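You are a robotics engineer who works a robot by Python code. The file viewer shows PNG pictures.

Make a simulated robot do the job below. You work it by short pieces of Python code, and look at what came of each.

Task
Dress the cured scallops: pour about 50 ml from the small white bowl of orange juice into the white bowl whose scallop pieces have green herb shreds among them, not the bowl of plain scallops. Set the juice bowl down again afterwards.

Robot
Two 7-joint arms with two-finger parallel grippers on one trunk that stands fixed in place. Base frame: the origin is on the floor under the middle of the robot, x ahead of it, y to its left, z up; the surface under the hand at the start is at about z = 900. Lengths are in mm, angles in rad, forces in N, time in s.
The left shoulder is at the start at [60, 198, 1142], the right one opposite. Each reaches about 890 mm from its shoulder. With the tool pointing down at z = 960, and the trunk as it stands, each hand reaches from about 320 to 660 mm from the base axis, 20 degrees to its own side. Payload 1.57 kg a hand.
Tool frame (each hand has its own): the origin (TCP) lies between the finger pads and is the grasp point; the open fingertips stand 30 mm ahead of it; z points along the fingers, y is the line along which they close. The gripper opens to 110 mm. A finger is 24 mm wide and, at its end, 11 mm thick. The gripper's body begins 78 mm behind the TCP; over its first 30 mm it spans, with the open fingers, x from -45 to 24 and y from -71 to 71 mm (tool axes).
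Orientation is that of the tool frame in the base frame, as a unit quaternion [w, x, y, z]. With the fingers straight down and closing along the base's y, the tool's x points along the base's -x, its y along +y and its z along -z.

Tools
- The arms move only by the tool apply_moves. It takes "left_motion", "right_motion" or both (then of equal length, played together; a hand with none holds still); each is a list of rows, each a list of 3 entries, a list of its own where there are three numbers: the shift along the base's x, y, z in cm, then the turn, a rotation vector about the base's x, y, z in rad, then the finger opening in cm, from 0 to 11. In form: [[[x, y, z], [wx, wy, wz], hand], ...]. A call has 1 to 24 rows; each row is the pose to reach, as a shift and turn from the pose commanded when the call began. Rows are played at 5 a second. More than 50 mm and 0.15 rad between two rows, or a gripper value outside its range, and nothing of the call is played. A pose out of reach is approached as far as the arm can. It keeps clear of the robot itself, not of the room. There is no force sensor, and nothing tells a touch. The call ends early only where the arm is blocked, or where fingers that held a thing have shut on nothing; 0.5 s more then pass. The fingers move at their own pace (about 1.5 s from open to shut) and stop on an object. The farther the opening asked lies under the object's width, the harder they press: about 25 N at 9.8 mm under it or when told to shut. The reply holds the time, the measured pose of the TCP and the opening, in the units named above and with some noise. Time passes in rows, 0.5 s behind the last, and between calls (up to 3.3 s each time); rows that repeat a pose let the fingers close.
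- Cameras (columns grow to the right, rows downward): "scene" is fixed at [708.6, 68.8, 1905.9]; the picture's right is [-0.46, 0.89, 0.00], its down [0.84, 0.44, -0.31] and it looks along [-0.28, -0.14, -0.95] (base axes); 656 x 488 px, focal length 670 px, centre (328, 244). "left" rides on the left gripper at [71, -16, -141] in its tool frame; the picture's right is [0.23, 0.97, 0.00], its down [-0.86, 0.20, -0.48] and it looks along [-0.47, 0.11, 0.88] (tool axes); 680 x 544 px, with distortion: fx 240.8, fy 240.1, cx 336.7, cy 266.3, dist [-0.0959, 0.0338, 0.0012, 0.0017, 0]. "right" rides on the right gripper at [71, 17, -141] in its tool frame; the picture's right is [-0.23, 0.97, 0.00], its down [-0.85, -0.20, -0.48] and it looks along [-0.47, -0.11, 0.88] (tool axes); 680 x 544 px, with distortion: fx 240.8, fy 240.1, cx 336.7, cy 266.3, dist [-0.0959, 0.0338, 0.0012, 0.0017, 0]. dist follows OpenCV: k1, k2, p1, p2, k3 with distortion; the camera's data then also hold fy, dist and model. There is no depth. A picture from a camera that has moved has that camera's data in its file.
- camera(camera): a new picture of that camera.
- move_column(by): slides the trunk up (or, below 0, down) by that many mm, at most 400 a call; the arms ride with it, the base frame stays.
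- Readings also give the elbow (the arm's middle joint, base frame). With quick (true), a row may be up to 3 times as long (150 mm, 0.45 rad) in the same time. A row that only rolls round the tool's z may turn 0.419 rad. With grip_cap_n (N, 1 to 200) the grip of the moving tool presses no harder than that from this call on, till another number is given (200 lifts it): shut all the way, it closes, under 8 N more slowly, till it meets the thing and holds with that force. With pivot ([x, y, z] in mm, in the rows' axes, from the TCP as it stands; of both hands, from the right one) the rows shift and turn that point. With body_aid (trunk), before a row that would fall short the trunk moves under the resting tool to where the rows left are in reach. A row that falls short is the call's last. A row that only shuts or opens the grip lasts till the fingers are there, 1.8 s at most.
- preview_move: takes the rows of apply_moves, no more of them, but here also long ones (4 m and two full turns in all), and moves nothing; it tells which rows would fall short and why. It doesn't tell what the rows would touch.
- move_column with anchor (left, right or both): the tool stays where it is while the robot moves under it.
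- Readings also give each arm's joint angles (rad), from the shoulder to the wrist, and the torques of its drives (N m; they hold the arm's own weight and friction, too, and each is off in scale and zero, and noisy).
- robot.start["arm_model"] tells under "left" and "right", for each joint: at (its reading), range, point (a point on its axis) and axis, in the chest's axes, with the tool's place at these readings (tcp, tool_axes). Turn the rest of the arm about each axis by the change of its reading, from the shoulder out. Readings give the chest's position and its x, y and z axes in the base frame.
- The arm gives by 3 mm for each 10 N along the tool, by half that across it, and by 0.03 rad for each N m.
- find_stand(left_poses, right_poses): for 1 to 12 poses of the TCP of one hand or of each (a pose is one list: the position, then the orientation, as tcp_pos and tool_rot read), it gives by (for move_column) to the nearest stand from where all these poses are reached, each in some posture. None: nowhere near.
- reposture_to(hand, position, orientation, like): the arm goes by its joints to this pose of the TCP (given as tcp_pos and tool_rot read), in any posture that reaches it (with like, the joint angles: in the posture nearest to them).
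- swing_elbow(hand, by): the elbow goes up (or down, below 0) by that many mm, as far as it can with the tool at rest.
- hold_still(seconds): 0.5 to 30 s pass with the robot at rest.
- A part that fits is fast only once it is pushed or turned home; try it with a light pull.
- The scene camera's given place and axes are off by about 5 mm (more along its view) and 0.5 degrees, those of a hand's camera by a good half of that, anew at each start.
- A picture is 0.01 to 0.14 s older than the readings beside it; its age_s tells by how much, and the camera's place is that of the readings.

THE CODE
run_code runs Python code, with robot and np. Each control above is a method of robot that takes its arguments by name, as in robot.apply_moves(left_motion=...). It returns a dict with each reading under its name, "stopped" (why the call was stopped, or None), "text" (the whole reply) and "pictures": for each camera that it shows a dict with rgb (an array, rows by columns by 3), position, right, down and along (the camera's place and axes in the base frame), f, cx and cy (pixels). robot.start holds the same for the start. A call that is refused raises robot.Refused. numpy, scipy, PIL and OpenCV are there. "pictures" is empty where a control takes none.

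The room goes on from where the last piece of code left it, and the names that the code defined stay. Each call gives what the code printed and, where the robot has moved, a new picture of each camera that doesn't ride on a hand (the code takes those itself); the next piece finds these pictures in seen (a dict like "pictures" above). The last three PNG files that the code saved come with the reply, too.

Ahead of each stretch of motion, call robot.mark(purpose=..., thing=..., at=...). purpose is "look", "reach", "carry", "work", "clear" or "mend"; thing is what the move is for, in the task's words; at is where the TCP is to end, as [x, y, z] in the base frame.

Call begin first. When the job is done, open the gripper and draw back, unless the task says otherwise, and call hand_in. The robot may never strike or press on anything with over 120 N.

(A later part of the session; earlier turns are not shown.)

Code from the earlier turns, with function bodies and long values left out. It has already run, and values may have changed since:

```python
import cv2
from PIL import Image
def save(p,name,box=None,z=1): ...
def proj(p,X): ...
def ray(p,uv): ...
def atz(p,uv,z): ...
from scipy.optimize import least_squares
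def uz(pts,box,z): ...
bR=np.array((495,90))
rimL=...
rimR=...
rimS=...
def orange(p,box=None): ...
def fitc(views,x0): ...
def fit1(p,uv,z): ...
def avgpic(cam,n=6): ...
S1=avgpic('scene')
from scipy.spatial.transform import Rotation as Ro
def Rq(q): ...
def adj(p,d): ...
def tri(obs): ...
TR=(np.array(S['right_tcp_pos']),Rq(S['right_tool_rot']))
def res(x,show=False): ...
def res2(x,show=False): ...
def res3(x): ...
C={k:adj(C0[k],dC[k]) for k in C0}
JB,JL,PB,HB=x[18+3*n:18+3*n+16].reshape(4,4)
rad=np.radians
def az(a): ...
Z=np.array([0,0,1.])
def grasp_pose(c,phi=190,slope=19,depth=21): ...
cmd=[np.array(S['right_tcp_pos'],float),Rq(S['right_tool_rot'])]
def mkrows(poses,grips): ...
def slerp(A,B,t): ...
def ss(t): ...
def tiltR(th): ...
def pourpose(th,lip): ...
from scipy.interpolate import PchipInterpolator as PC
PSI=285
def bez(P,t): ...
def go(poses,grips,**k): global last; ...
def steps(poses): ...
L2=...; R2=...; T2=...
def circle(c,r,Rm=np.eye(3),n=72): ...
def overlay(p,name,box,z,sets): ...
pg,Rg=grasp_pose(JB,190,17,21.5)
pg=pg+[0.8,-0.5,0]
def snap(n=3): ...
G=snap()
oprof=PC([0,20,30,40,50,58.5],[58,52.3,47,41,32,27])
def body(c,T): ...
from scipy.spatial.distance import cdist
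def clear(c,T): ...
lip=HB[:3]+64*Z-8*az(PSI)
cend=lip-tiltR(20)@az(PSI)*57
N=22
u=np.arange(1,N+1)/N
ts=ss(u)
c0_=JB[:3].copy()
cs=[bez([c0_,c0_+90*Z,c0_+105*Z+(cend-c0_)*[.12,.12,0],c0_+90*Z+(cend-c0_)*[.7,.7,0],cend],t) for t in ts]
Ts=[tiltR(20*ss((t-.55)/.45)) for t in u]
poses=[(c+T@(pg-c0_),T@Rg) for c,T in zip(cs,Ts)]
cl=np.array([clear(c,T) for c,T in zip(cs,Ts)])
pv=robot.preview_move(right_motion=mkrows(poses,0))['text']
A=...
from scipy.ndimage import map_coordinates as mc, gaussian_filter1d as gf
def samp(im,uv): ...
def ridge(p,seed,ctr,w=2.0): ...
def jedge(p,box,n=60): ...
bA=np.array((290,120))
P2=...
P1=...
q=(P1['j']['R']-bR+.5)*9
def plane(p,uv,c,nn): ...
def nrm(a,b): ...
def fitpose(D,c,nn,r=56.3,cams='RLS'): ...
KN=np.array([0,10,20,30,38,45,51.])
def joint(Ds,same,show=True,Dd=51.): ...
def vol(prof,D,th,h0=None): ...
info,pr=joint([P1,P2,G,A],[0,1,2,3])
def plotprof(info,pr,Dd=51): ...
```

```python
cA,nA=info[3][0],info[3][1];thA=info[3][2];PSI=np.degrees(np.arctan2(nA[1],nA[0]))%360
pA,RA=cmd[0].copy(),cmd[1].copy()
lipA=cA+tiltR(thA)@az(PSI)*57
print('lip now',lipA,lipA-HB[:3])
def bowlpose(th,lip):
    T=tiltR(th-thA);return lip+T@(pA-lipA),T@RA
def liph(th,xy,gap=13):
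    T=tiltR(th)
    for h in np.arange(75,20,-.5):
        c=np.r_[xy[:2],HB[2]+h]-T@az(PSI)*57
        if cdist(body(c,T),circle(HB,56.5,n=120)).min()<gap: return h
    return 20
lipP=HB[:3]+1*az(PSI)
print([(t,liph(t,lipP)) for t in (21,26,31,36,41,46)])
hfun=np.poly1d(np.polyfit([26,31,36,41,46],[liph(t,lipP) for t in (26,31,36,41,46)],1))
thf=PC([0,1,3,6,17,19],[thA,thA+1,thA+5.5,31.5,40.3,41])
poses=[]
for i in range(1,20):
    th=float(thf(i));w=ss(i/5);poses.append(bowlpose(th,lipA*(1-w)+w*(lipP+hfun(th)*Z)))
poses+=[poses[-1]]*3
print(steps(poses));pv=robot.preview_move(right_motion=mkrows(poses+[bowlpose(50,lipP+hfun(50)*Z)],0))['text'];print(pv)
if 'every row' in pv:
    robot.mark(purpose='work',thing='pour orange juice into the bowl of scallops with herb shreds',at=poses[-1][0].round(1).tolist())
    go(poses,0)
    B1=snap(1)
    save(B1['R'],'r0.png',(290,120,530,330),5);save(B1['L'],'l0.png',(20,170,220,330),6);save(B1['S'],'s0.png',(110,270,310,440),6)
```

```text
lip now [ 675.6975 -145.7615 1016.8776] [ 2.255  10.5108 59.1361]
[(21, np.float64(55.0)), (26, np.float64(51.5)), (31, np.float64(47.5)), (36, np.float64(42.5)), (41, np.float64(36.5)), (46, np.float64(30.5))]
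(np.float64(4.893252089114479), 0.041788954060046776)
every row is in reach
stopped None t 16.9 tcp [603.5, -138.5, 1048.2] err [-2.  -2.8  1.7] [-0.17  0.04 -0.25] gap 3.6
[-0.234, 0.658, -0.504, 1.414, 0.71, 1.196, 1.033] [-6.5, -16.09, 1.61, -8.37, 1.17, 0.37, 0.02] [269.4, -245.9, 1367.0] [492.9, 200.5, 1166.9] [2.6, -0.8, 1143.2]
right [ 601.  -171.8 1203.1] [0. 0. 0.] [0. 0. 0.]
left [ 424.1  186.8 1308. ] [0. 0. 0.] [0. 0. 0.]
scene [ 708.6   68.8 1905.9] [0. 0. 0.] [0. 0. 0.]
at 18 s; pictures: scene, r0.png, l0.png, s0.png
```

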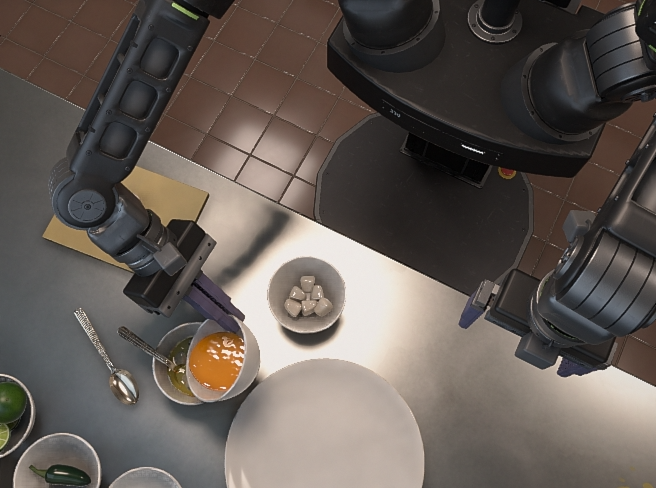

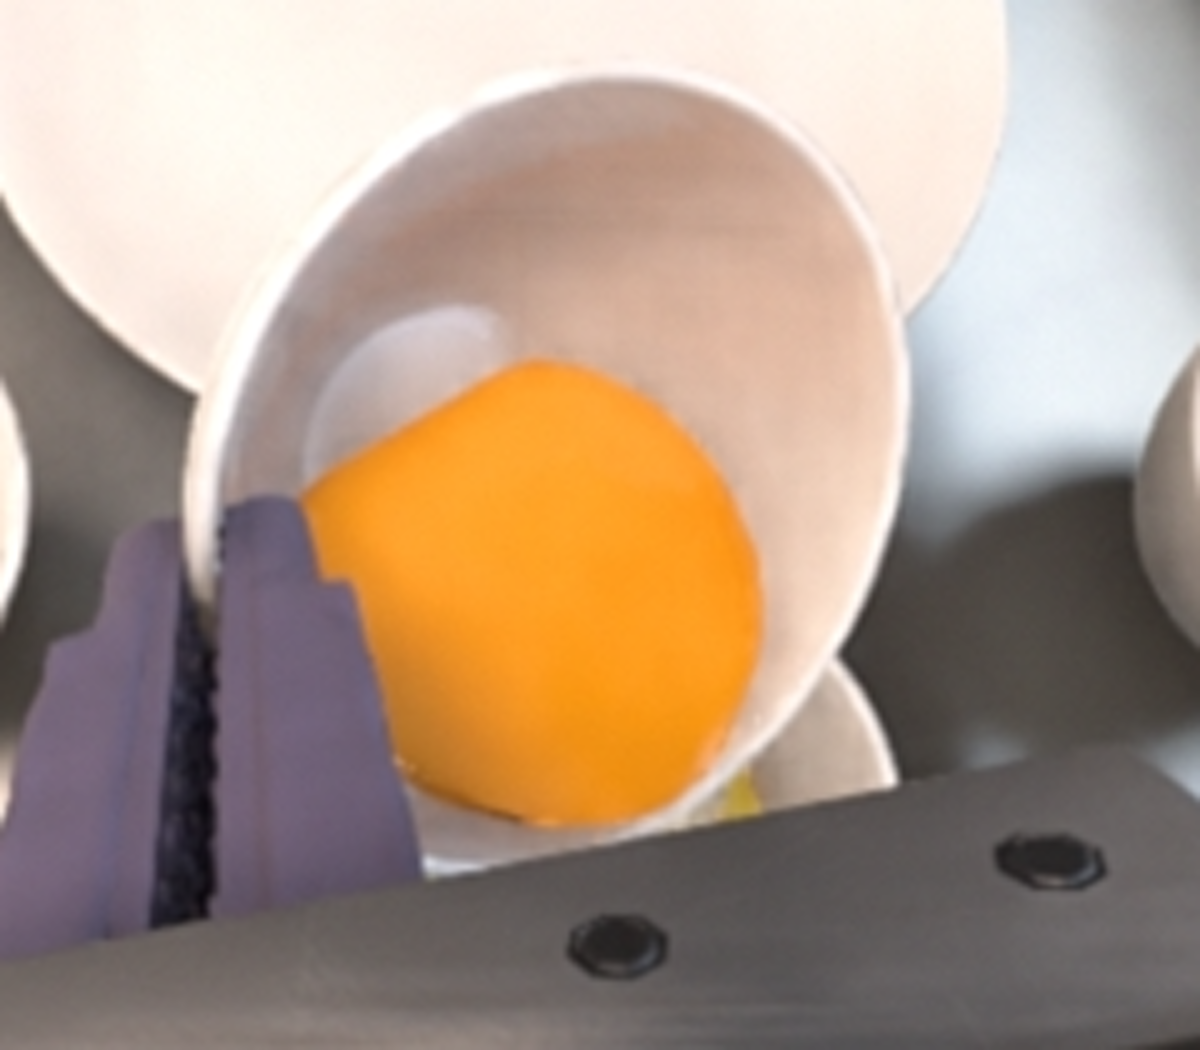

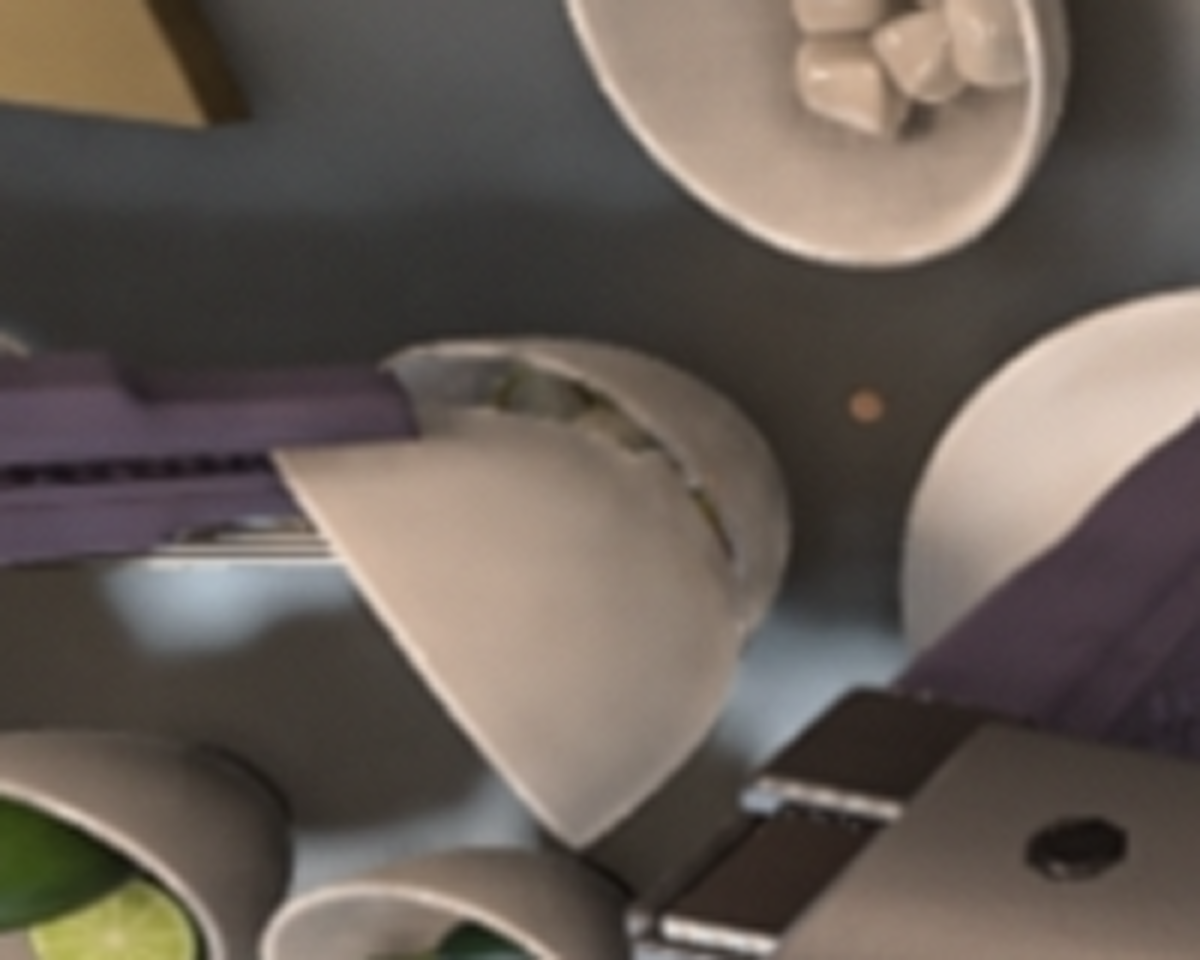

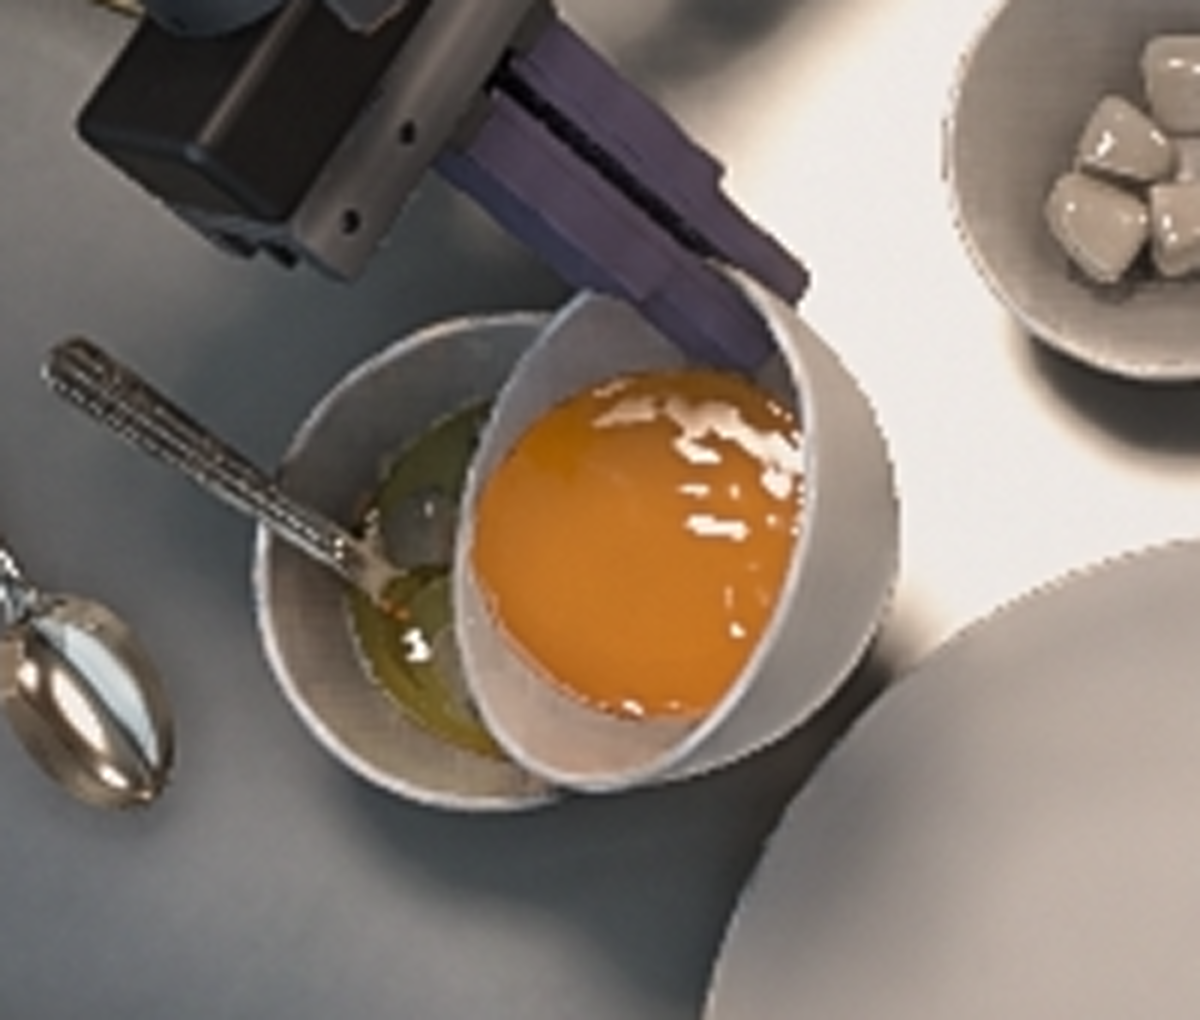

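```python
B1['rim']=dict(R=ridge(B1['R'],A['rim']['R'][[0,1,2,3,4,5,6,7,8,10,14,15,16]],A['rim']['R'].mean(0),1.5),
  S=uz([(462,560),(478,450),(520,365),(570,305),(465,655),(505,740),(590,782),(680,750),(750,675),(797,560),(810,450),(790,345),(745,282)],np.array((110,270)),6))
B1['rim']['S']=ridge(B1['S'],B1['rim']['S'],B1['rim']['S'].mean(0),1.2)
B1['j']=dict(R=jedge(B1['R'],(290,120,510,310)),S=jedge(B1['S'],(180,320,280,410)))
def carry_pose(D0,D1,c,nn):
    M=D1['T'][1]@D0['T'][1].T;return D1['T'][0]+M@(c-D0['T'][0]),M@nn
c,nn=carry_pose(A,B1,cA,nA);print(c,np.degrees(np.arccos(nn[2])))
fitpose(B1,c,nn,cams='R');B1['pose']=fitpose(B1,c,nn);B1['h']=45
fl=uz([(305,450),(318,395),(360,340),(410,313),(460,304),(495,315)],bA,5)
c,nn=B1['pose']
for d in (46,48,50,52,54,56): print(d,np.linalg.norm(plane(B1['R'],fl,c-d*nn,nn)-(c-d*nn),axis=1).round(1))
for Dd in (49,51,53):
    print('D',Dd);info,pr=joint([P1,P2,G,A,B1],[0],Dd=Dd)
info,pr=joint([P1,P2,G,A,B1],[0],False,51);plotprof(info,pr)
T=tiltR(info[4][2])
overlay(B1['R'],'r0.png',(290,120,530,330),5,[B1['rim']['R'],B1['j']['R'],circle(c-51*nn,24,T,36)])
overlay(B1['L'],'l0.png',(40,210,180,320),8,[circle(c,57.5,T),circle(c-58*nn,27,T)])
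```

```text
[ 656.9173 -119.5496 1033.2565] 40.9521342283273
R [ 657.1 -117.9 1031.4] tilt 40.5 az 292.2 rms 0.26
RLS [ 656.4 -119.  1032.9] tilt 41.0 az 292.9 rms 0.52
46 [23.2 23.6 23.7 23.7 24.6 24.8]
48 [22.3 22.7 22.9 23.3 24.7 25.2]
50 [21.5 21.8 22.2 22.9 24.8 25.6]
52 [20.6 20.8 21.5 22.6 24.9 26.1]
54 [19.7 19.9 20.8 22.3 25.1 26.6]
56 [18.9 19.  20.1 22.1 25.3 27.2]
D 49
prof [52.8 49.7 46.5 42.3 37.1 29.7 22.4] cost 282.7
[480.1  83.5 958. ] tilt 0.1 az 308 h 28.3 V 83.9 head -28.2
[482.2  84.5 956. ] tilt 0.2 az 297 h 27.8 V 86.3 head -27.7
[483.1  84.7 956.3] tilt 0.5 az 28 h 27.7 V 87.0 head -27.3
[ 654.9  -96.2 1037.8] tilt 20.9 az 294 h 31.2 V 76.0 head -10.3
[ 657.  -118.3 1032.3] tilt 40.8 az 293 h 45.1 V 46.1 head 0.3
[(30, 91), (32, 81), (34, 71), (36, 62), (38, 54), (40, 47), (42, 41), (44, 35), (46, 30), (48, 25), (50, 21), (52, 17)]
D 51
prof [53.8 50.7 47.3 42.7 37.9 30.9 20.2] cost 285.7
[480.1  83.5 958.1] tilt 0.1 az 309 h 28.8 V 87.6 head -28.7
[482.4  84.4 955.8] tilt 0.2 az 288 h 28.3 V 90.5 head -28.2
[483.5  84.7 956. ] tilt 0.5 az 45 h 28.1 V 91.7 head -27.6
[ 655.3  -96.1 1037.7] tilt 20.8 az 294 h 32.2 V 77.6 head -11.0
[ 657.5 -118.3 1032.6] tilt 41.0 az 294 h 47.0 V 45.0 head -0.2
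[(30, 95), (32, 85), (34, 75), (36, 66), (38, 57), (40, 49), (42, 42), (44, 36), (46, 31), (48, 25), (50, 21), (52, 17)]
D 53
prof [54.2 51.1 47.7 42.8 38.2 31.4 15.9] cost 312.1
[480.1  83.5 958.2] tilt 0.1 az 310 h 29.0 V 90.0 head -28.9
[482.4  84.4 955.7] tilt 0.2 az 289 h 28.5 V 93.1 head -28.3
[483.6  84.6 955.9] tilt 0.5 az 47 h 28.3 V 94.3 head -27.8
[ 655.4  -96.1 1037.6] tilt 20.7 az 294 h 32.6 V 78.7 head -11.3
[ 657.8 -118.5 1032.6] tilt 41.3 az 294 h 48.2 V 44.2 head -0.4
[(30, 98), (32, 87), (34, 77), (36, 68), (38, 59), (40, 51), (42, 44), (44, 37), (46, 31), (48, 26), (50, 21), (52, 17)]
at 18 s; pictures: prof.png, r0.png, l0.png
```

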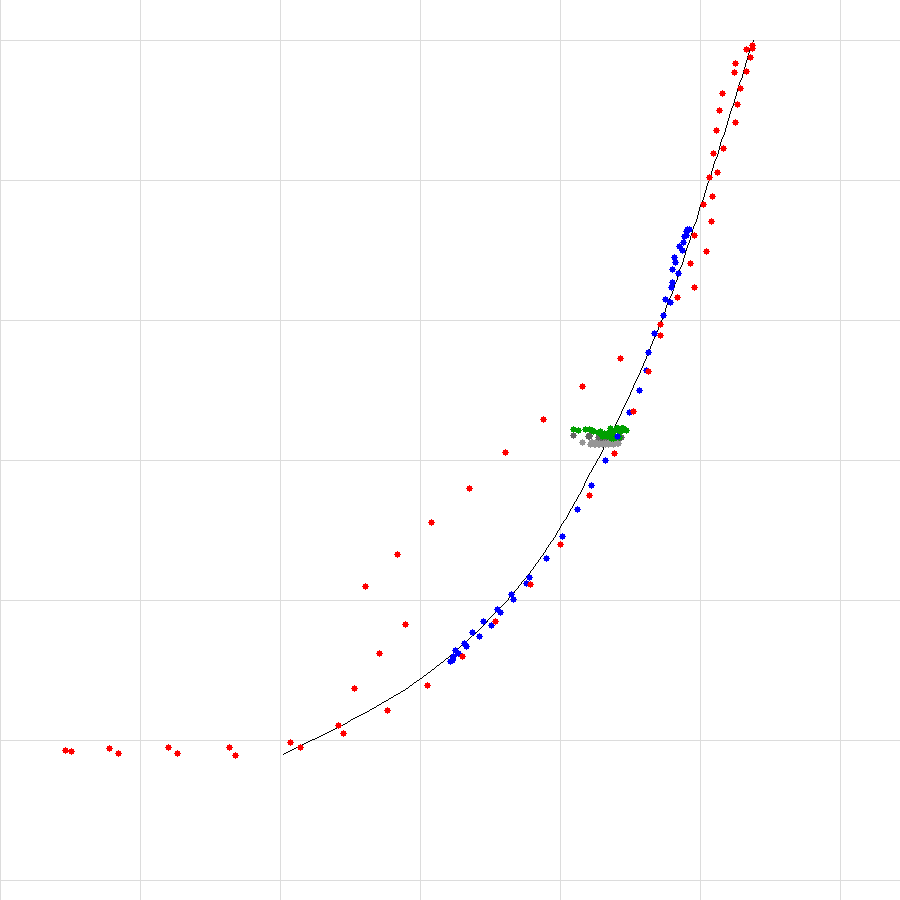

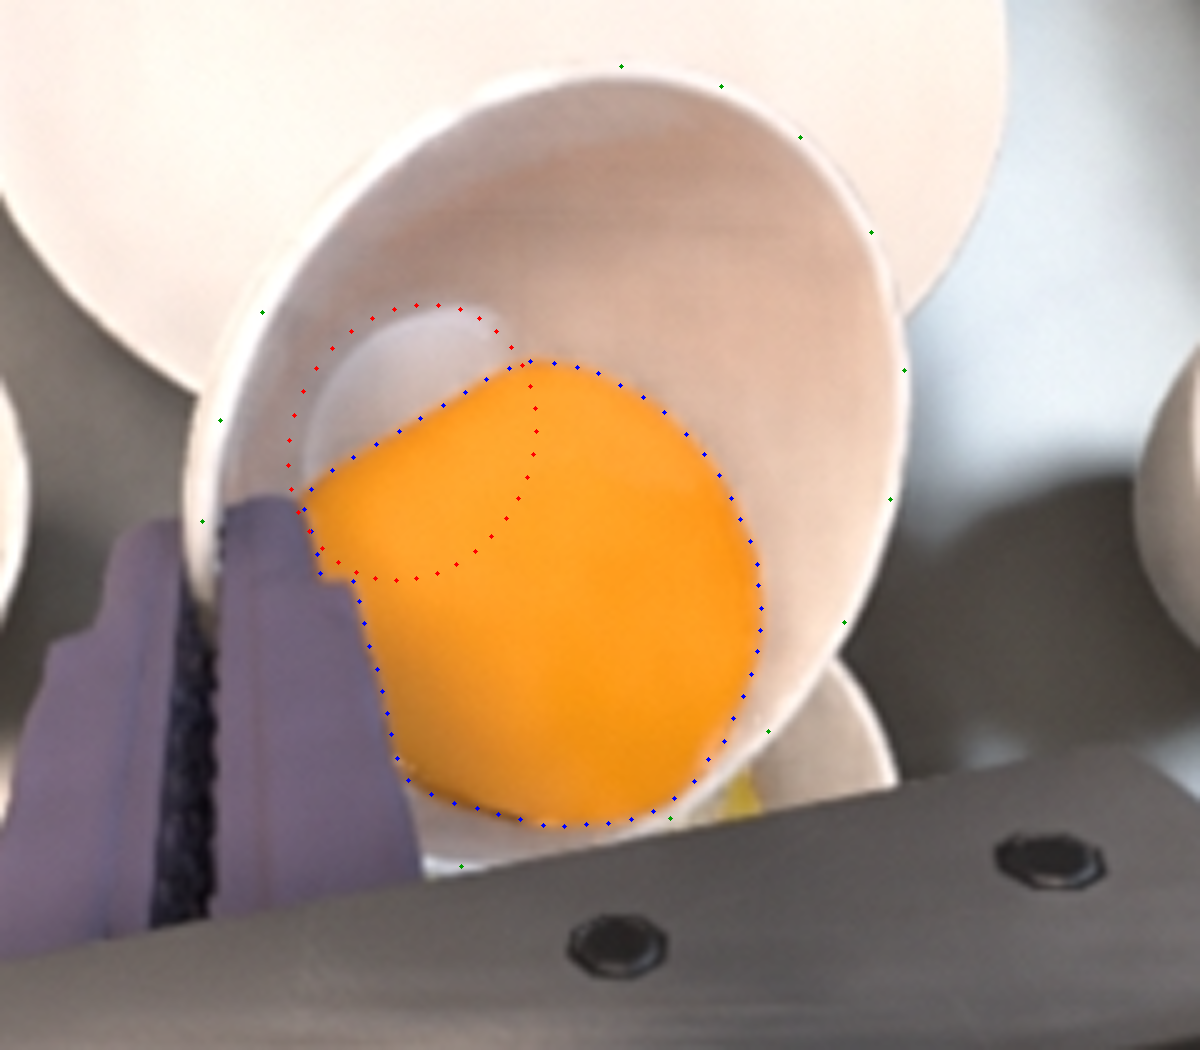

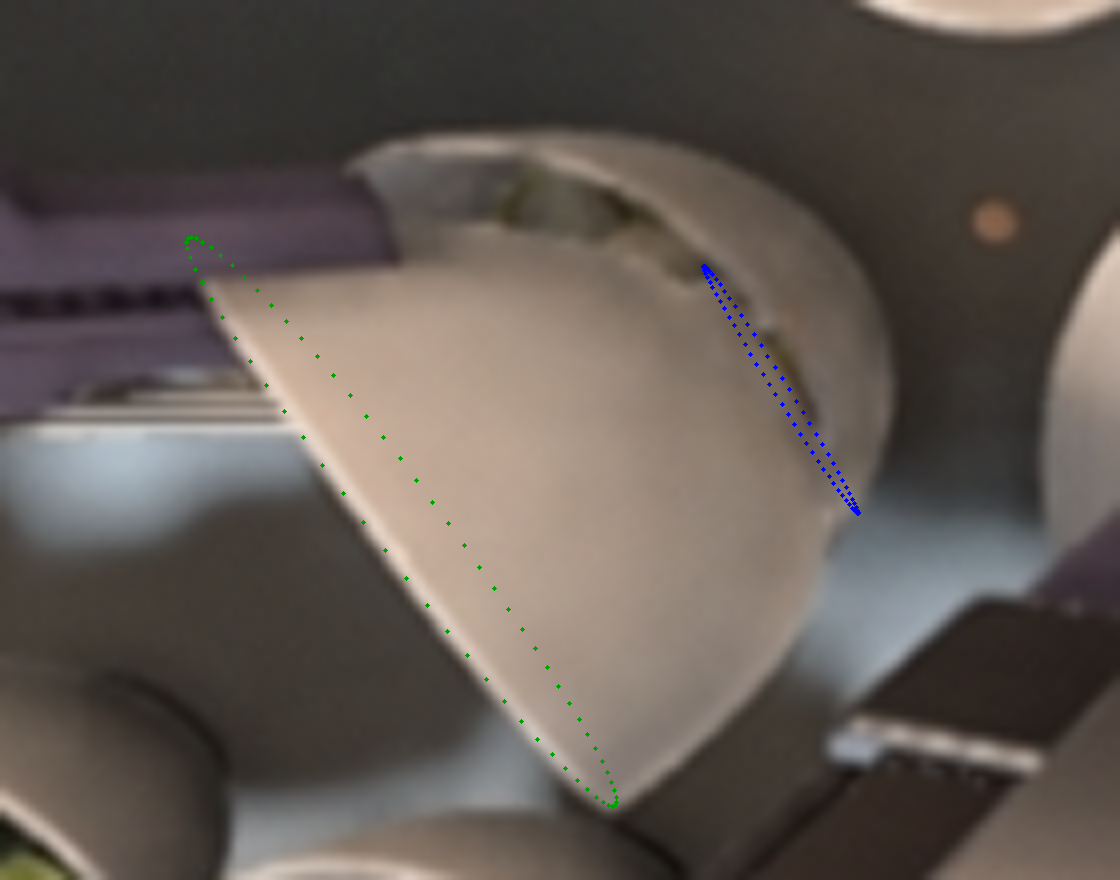

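```python
def frame(nn):
    a=np.cross([0,1,0],nn);a/=np.linalg.norm(a);return np.c_[a,np.cross(nn,a),nn]
def unwrap(p,c,nn,r0,r1,k=12):
    F=frame(nn);rs=np.arange(r0,r1,1/k)
    uv=np.array([proj(p,circle(c,r,F,1080)) for r in rs]).astype(np.float32)
    im=cv2.remap(np.asarray(p['rgb'],np.float32),uv[...,0],uv[...,1],cv2.INTER_CUBIC).clip(0,255).astype(np.uint8)
    return im
ims=[]
for D,I in zip([P2,G,A,B1],info[1:]):
    c,nn=fitpose(D,I[0],I[1],cams='R');im=unwrap(D['R'],c,nn,48,64)
    for r in (54.8,57.8): im[int((r-48)*12),::4]=(0,0,255)
    ims+=[im,np.zeros((6,1080,3),np.uint8)]
    print('  in tool',(D['T'][1].T@(c-D['T'][0])).round(1),(D['T'][1].T@nn).round(3))
Image.fromarray(np.vstack(ims)).save('u.png')
B2=snap(4)
a=cv2.resize(np.asarray(S1['rgb']).astype(np.uint8)[315:410,145:245],None,fx=7,fy=7,interpolation=cv2.INTER_CUBIC)
b=cv2.resize((np.asarray(B2['S']['rgb'])*1.3).clip(0,255).astype(np.uint8)[315:410,145:245],None,fx=7,fy=7,interpolation=cv2.INTER_CUBIC)
for im in (a,b):
    for d,col in ((40,(255,0,0)),(35,(0,255,255)),(30,(0,0,255)),(25,(255,0,255))):
        for u in (proj(C['S'],circle(HB[:3]-d*Z,float(pr(d)),n=24))-[145,315]+.5)*7-.5: cv2.circle(im,(int(round(u[0])),int(round(u[1]))),1,col,-1)
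Image.fromarray(np.hstack([a,b])).save('s0.png')
save(B2['R'],'r0.png',(330,180,480,310),8)
```

```text
R [482.1  84.4 956.2] tilt 0.6 az 289.2 rms 0.15
  in tool [-1.4 55.6 73.2] [-0.014  0.292 -0.956]
R [482.2  84.4 957.6] tilt 1.0 az 319.6 rms 0.23
  in tool [ 0.6 52.6 28.6] [-0.014  0.308 -0.951]
R [ 656.5  -95.9 1035. ] tilt 20.3 az 290.9 rms 0.34
  in tool [ 0.3 52.1 31.3] [-0.002  0.324 -0.946]
R [ 657.1 -117.9 1031.4] tilt 40.5 az 292.2 rms 0.26
  in tool [ 0.6 51.2 30.9] [-0.008  0.333 -0.943]
right [ 601.7 -169.4 1203.6] [0. 0. 0.] [0. 0. 0.]
left [ 424.1  186.8 1308. ] [0. 0. 0.] [0. 0. 0.]
scene [ 708.6   68.8 1905.9] [0. 0. 0.] [0. 0. 0.]
at 24 s; pictures: u.png, s0.png, r0.png
```

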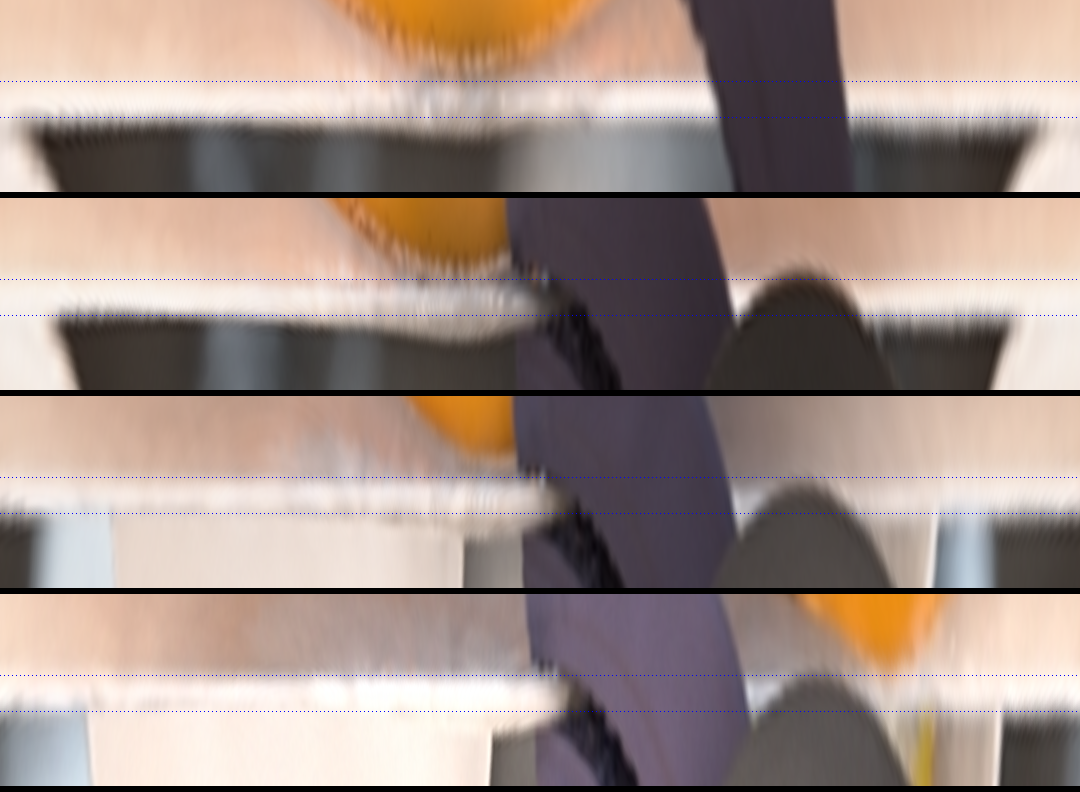

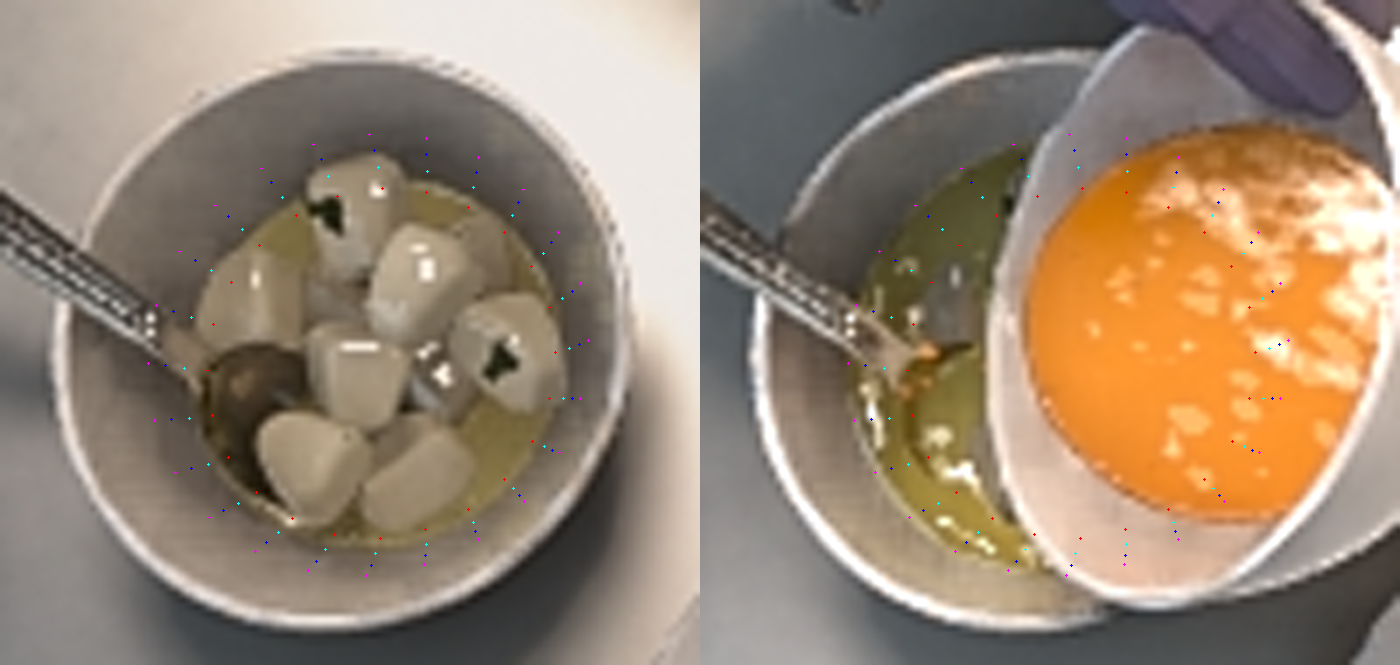

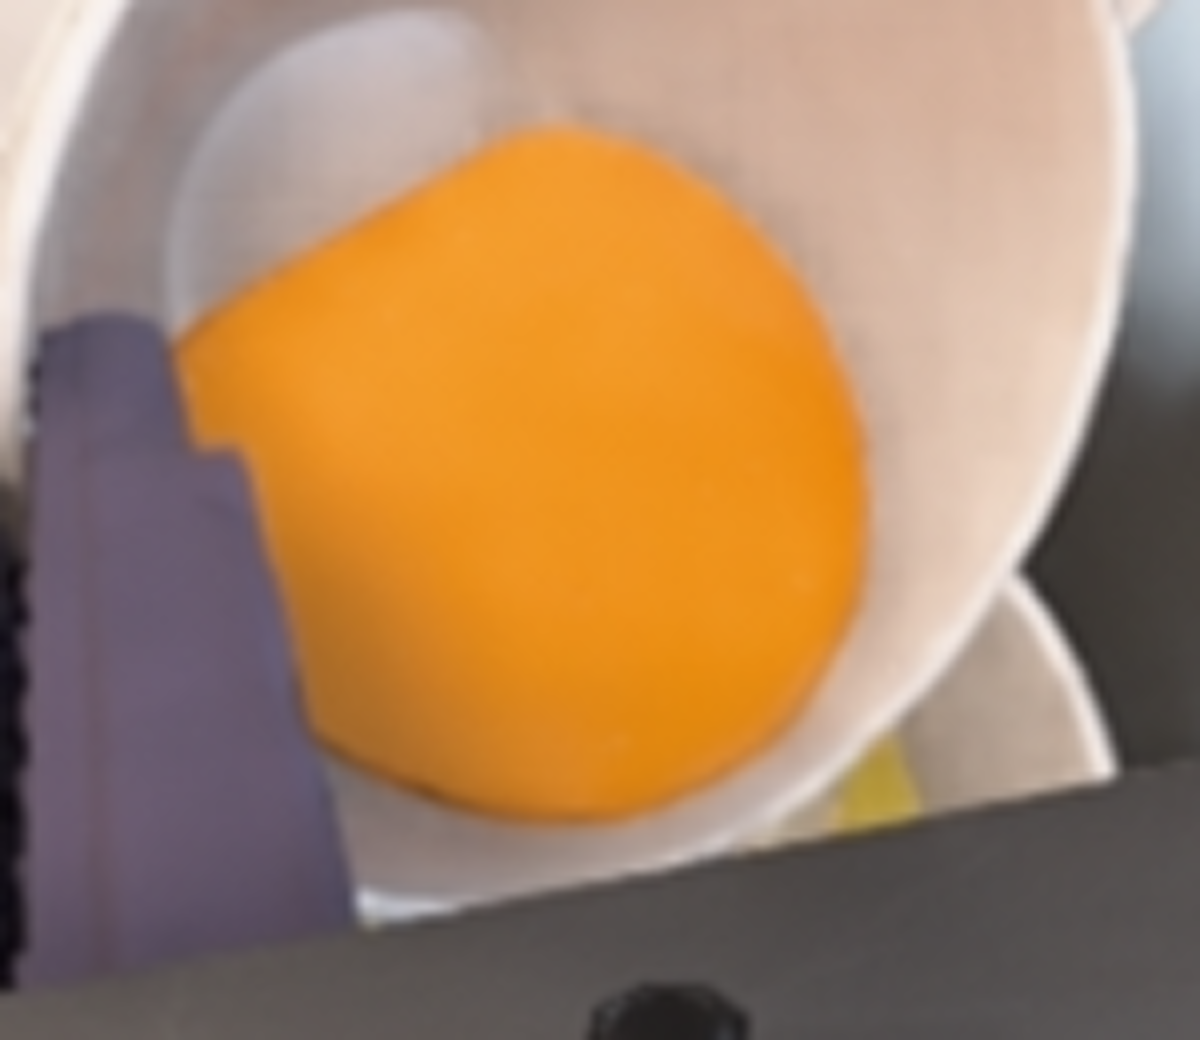

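```python
from matplotlib.path import Path as MP
```

```text
Traceback (most recent call last):
  File "code18", line 1, in <module>
    from matplotlib.path import Path as MP
ModuleNotFoundError: No module named 'matplotlib'
at 24 s; pictures: none, as the robot has not moved
```

```python
fpoly=np.array([(200,485),(315,478),(340,565),(372,570),(420,770),(412,790),(430,900),(200,900)],np.float32)
def nofinger(v): return np.array([u for u in v if cv2.pointPolygonTest(fpoly,tuple(map(float,(u-bA+.5)*5)),False)<0])
B1['j']=dict(R=nofinger(B1['j']['R']))
B2['rim']=dict(R=ridge(B2['R'],B1['rim']['R'],A['rim']['R'].mean(0),1.5),S=ridge(B2['S'],B1['rim']['S'],B1['rim']['S'].mean(0),1.5))
B2['j']=dict(R=nofinger(jedge(B2['R'],(290,120,510,310))));B2['pose']=fitpose(B2,*B1['pose']);B2['h']=46
print(np.degrees(Ro.from_matrix(np.c_[B2['R']['right'],B2['R']['down'],B2['R']['along']]@np.c_[B1['R']['right'],B1['R']['down'],B1['R']['along']].T).as_rotvec()))
for Dd in (49,50,51,52):
    print('D',Dd);info,pr=joint([P1,P2,G,A,B1,B2],[0],Dd=Dd)
info,pr=joint([P1,P2,G,A,B1,B2],[0],False,50.5);plotprof(info,pr,50.5)
B3=snap(1);save(B3['R'],'r0.png',(330,180,480,310),8);save(B3['S'],'s0.png',(110,270,310,440),6)
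```

```text
RLS [ 656.6 -117.9 1034.8] tilt 41.7 az 293.4 rms 0.85
[-0.1002 -0.0698  0.0036]
D 49
prof [51.7 49.2 46.6 42.6 37.7 30.5 22.8] cost 149.2
[480.1  83.5 958.1] tilt 0.1 az 308 h 28.6 V 84.3 head -28.5
[482.3  84.5 955.8] tilt 0.2 az 288 h 28.1 V 87.2 head -28.0
[483.4  84.7 956.1] tilt 0.5 az 41 h 27.9 V 88.3 head -27.5
[ 655.1  -96.6 1037.5] tilt 21.1 az 293 h 31.4 V 77.2 head -10.7
[ 656.3 -119.1 1032.6] tilt 41.4 az 293 h 44.8 V 49.6 head 0.5
[ 656.8 -117.6 1033.7] tilt 42.1 az 292 h 48.5 V 38.8 head -1.4
[(30, 96), (32, 86), (34, 76), (36, 67), (38, 59), (40, 52), (42, 45), (44, 39), (46, 34), (48, 29), (50, 24), (52, 20)]
D 50
prof [52.3 49.9 47.2 43.  38.3 31.5 22.6] cost 151.1
[480.1  83.5 958.2] tilt 0.1 az 308 h 29.2 V 86.0 head -29.1
[482.5  84.4 955.6] tilt 0.1 az 278 h 28.6 V 89.6 head -28.4
[483.7  84.6 955.8] tilt 0.5 az 54 h 28.3 V 91.0 head -27.9
[ 655.3  -96.5 1037.4] tilt 21.0 az 293 h 32.1 V 78.0 head -11.3
[ 656.5 -119.  1032.6] tilt 41.3 az 293 h 45.8 V 49.6 head 0.2
[ 657.1 -117.5 1033.7] tilt 42.0 az 293 h 49.5 V 38.7 head -1.7
[(30, 99), (32, 89), (34, 79), (36, 70), (38, 61), (40, 53), (42, 47), (44, 40), (46, 35), (48, 29), (50, 25), (52, 21)]
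D 51
prof [53.  50.5 47.8 43.3 39.  32.3 22.5] cost 168.9
[480.1  83.5 958.4] tilt 0.1 az 308 h 29.6 V 88.2 head -29.6
[482.7  84.3 955.5] tilt 0.1 az 274 h 29.0 V 92.2 head -28.8
[483.9  84.6 955.7] tilt 0.6 az 59 h 28.7 V 93.8 head -28.1
[ 655.5  -96.4 1037.3] tilt 20.9 az 294 h 32.9 V 78.8 head -11.7
[ 656.7 -119.  1032.6] tilt 41.3 az 293 h 46.8 V 49.6 head -0.2
[ 657.2 -117.4 1033.7] tilt 42.0 az 293 h 50.4 V 38.6 head -2.1
[(30, 103), (32, 92), (34, 82), (36, 72), (38, 63), (40, 55), (42, 48), (44, 41), (46, 35), (48, 30), (50, 25), (52, 21)]
D 52
prof [53.3 50.8 48.1 43.4 39.3 32.7 19.6] cost 197.5
[480.1  83.5 958.4] tilt 0.1 az 308 h 29.8 V 89.6 head -29.7
[482.8  84.3 955.4] tilt 0.1 az 274 h 29.1 V 93.9 head -29.0
[484.   84.6 955.6] tilt 0.7 az 60 h 28.8 V 95.5 head -28.2
[ 655.6  -96.4 1037.3] tilt 20.9 az 294 h 33.2 V 79.2 head -12.0
[ 656.8 -118.9 1032.7] tilt 41.3 az 293 h 47.3 V 49.5 head -0.3
[ 657.3 -117.4 1033.9] tilt 41.9 az 293 h 50.9 V 38.5 head -2.3
[(30, 104), (32, 93), (34, 83), (36, 73), (38, 64), (40, 56), (42, 49), (44, 42), (46, 36), (48, 30), (50, 25), (52, 21)]
right [ 601.7 -169.4 1203.6] [0. 0. 0.] [0. 0. 0.]
left [ 424.1  186.8 1308. ] [0. 0. 0.] [0. 0. 0.]
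scene [ 708.6   68.8 1905.9] [0. 0. 0.] [0. 0. 0.]
at 28 s; pictures: prof.png, r0.png, s0.png
```

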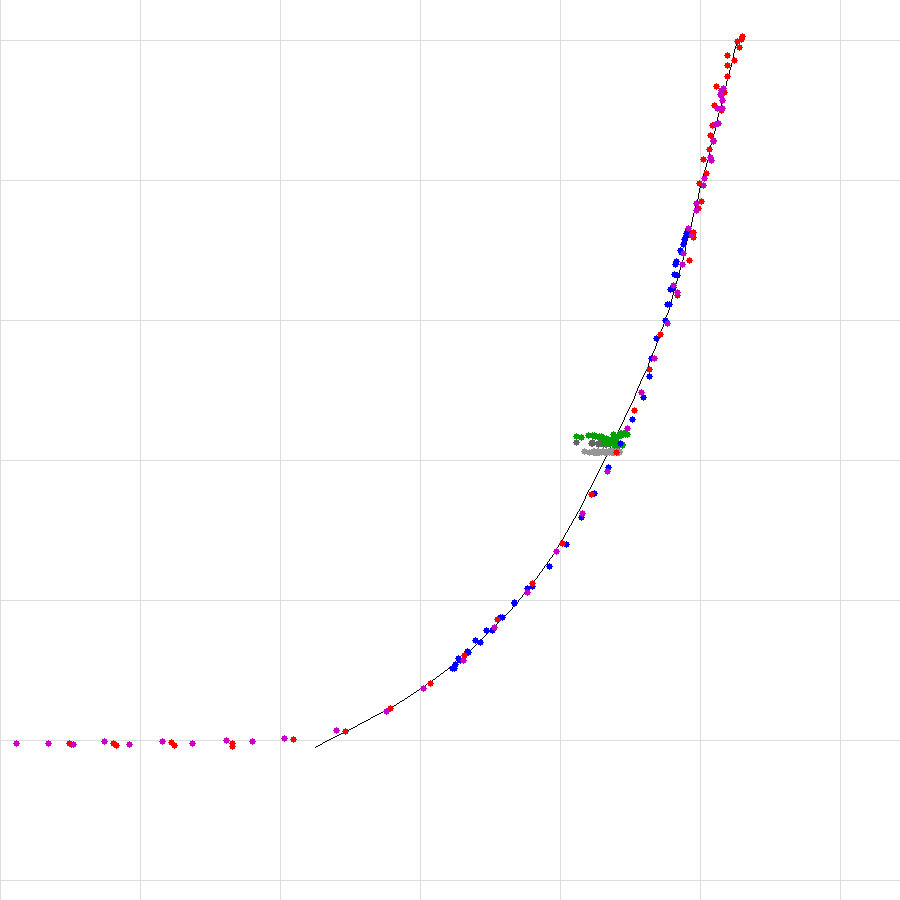

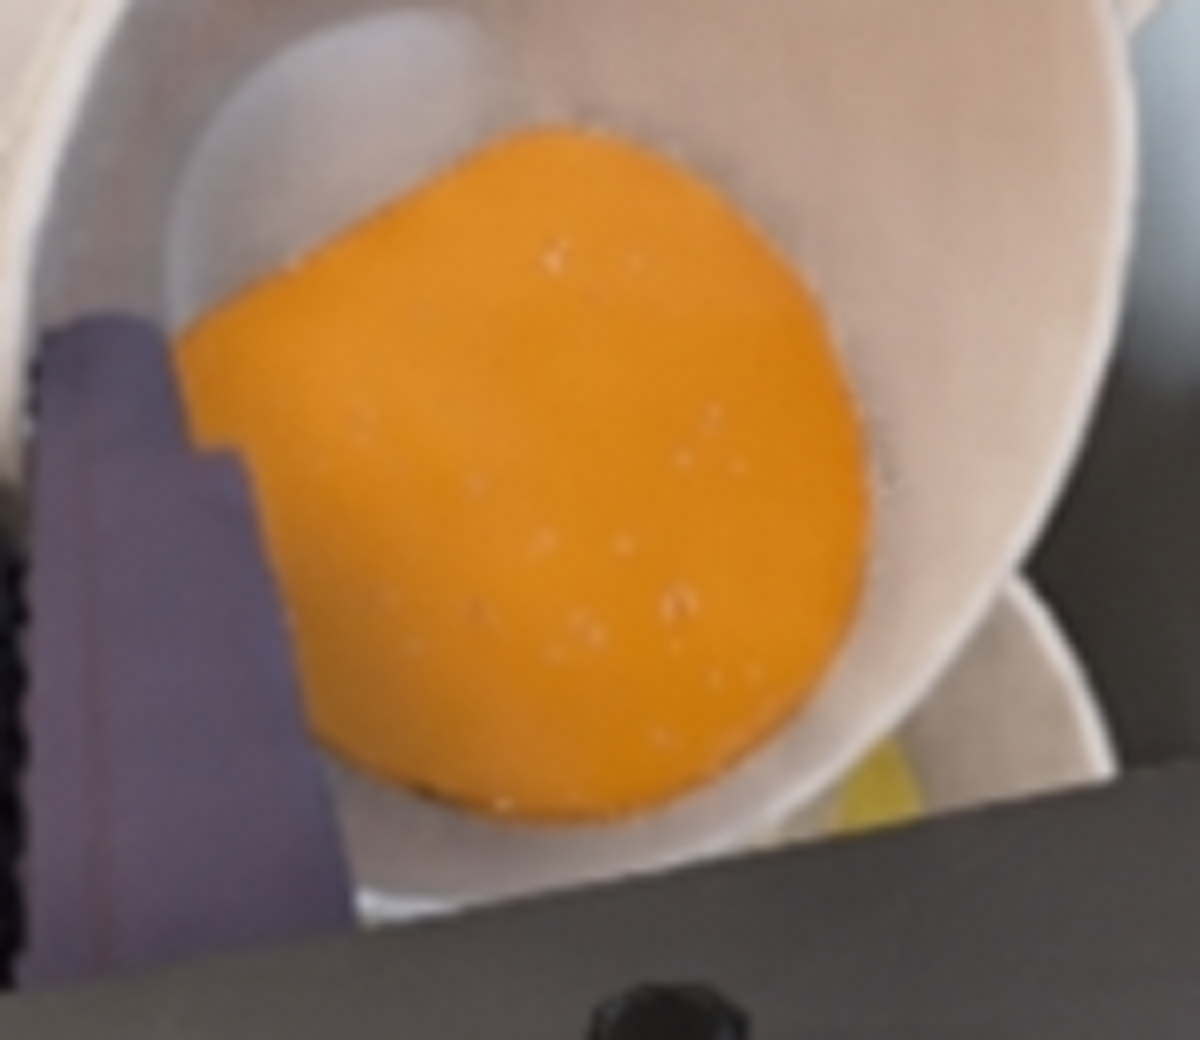

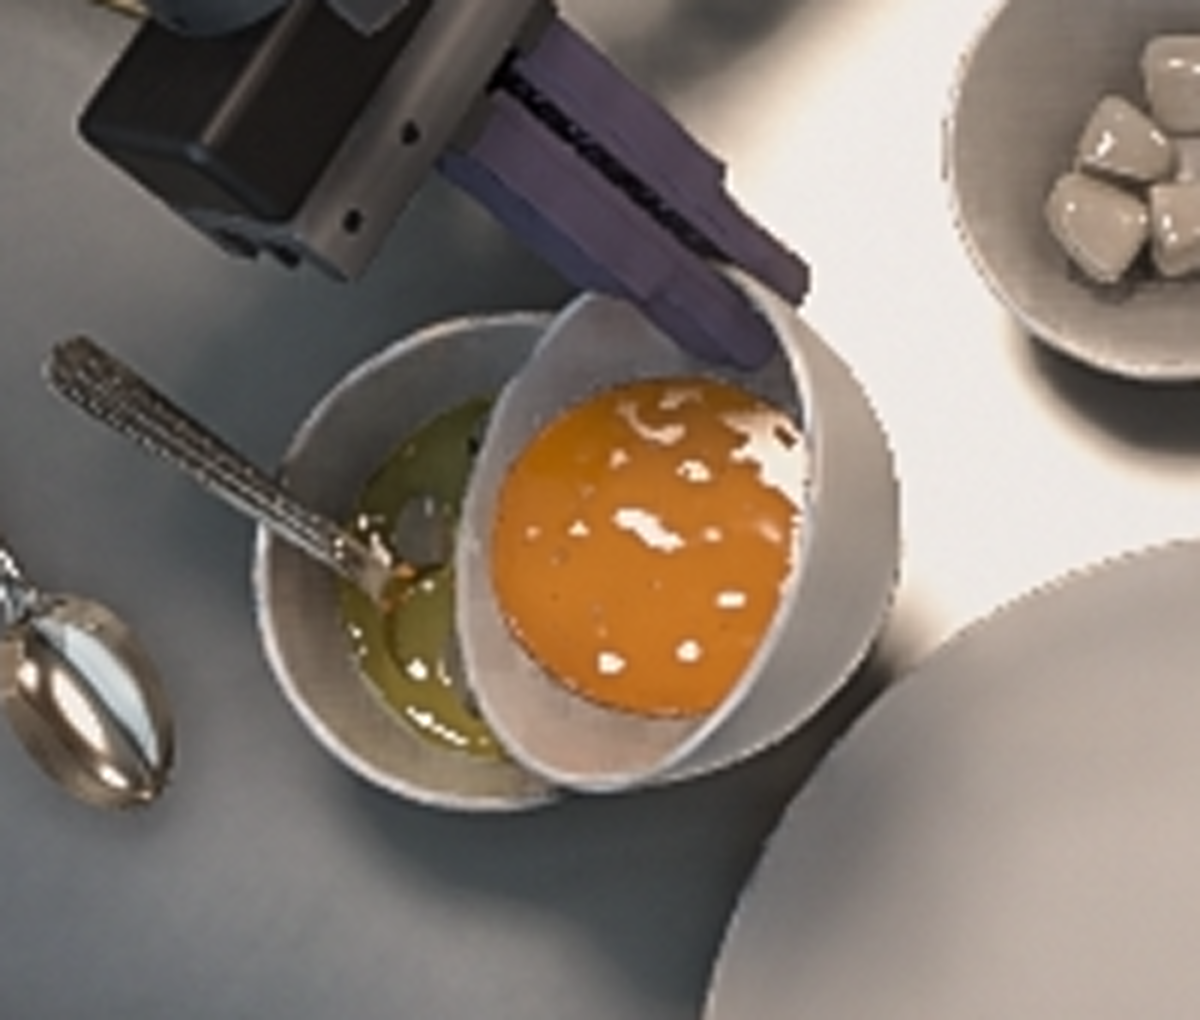

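```python
save(B3['L'],'l0.png',(20,170,220,330),6)
print(atz(B3['L'],uz((865,405),np.array((20,170)),6),900))
df=np.abs(np.asarray(B2['S']['rgb'],float)-S1['rgb']).clip(0,85)*3
save(df,'d.png',(60,220,400,488),3)
```

```text
[[643.7736 -98.4924 900.    ]]
at 28 s; pictures: l0.png, d.png
```

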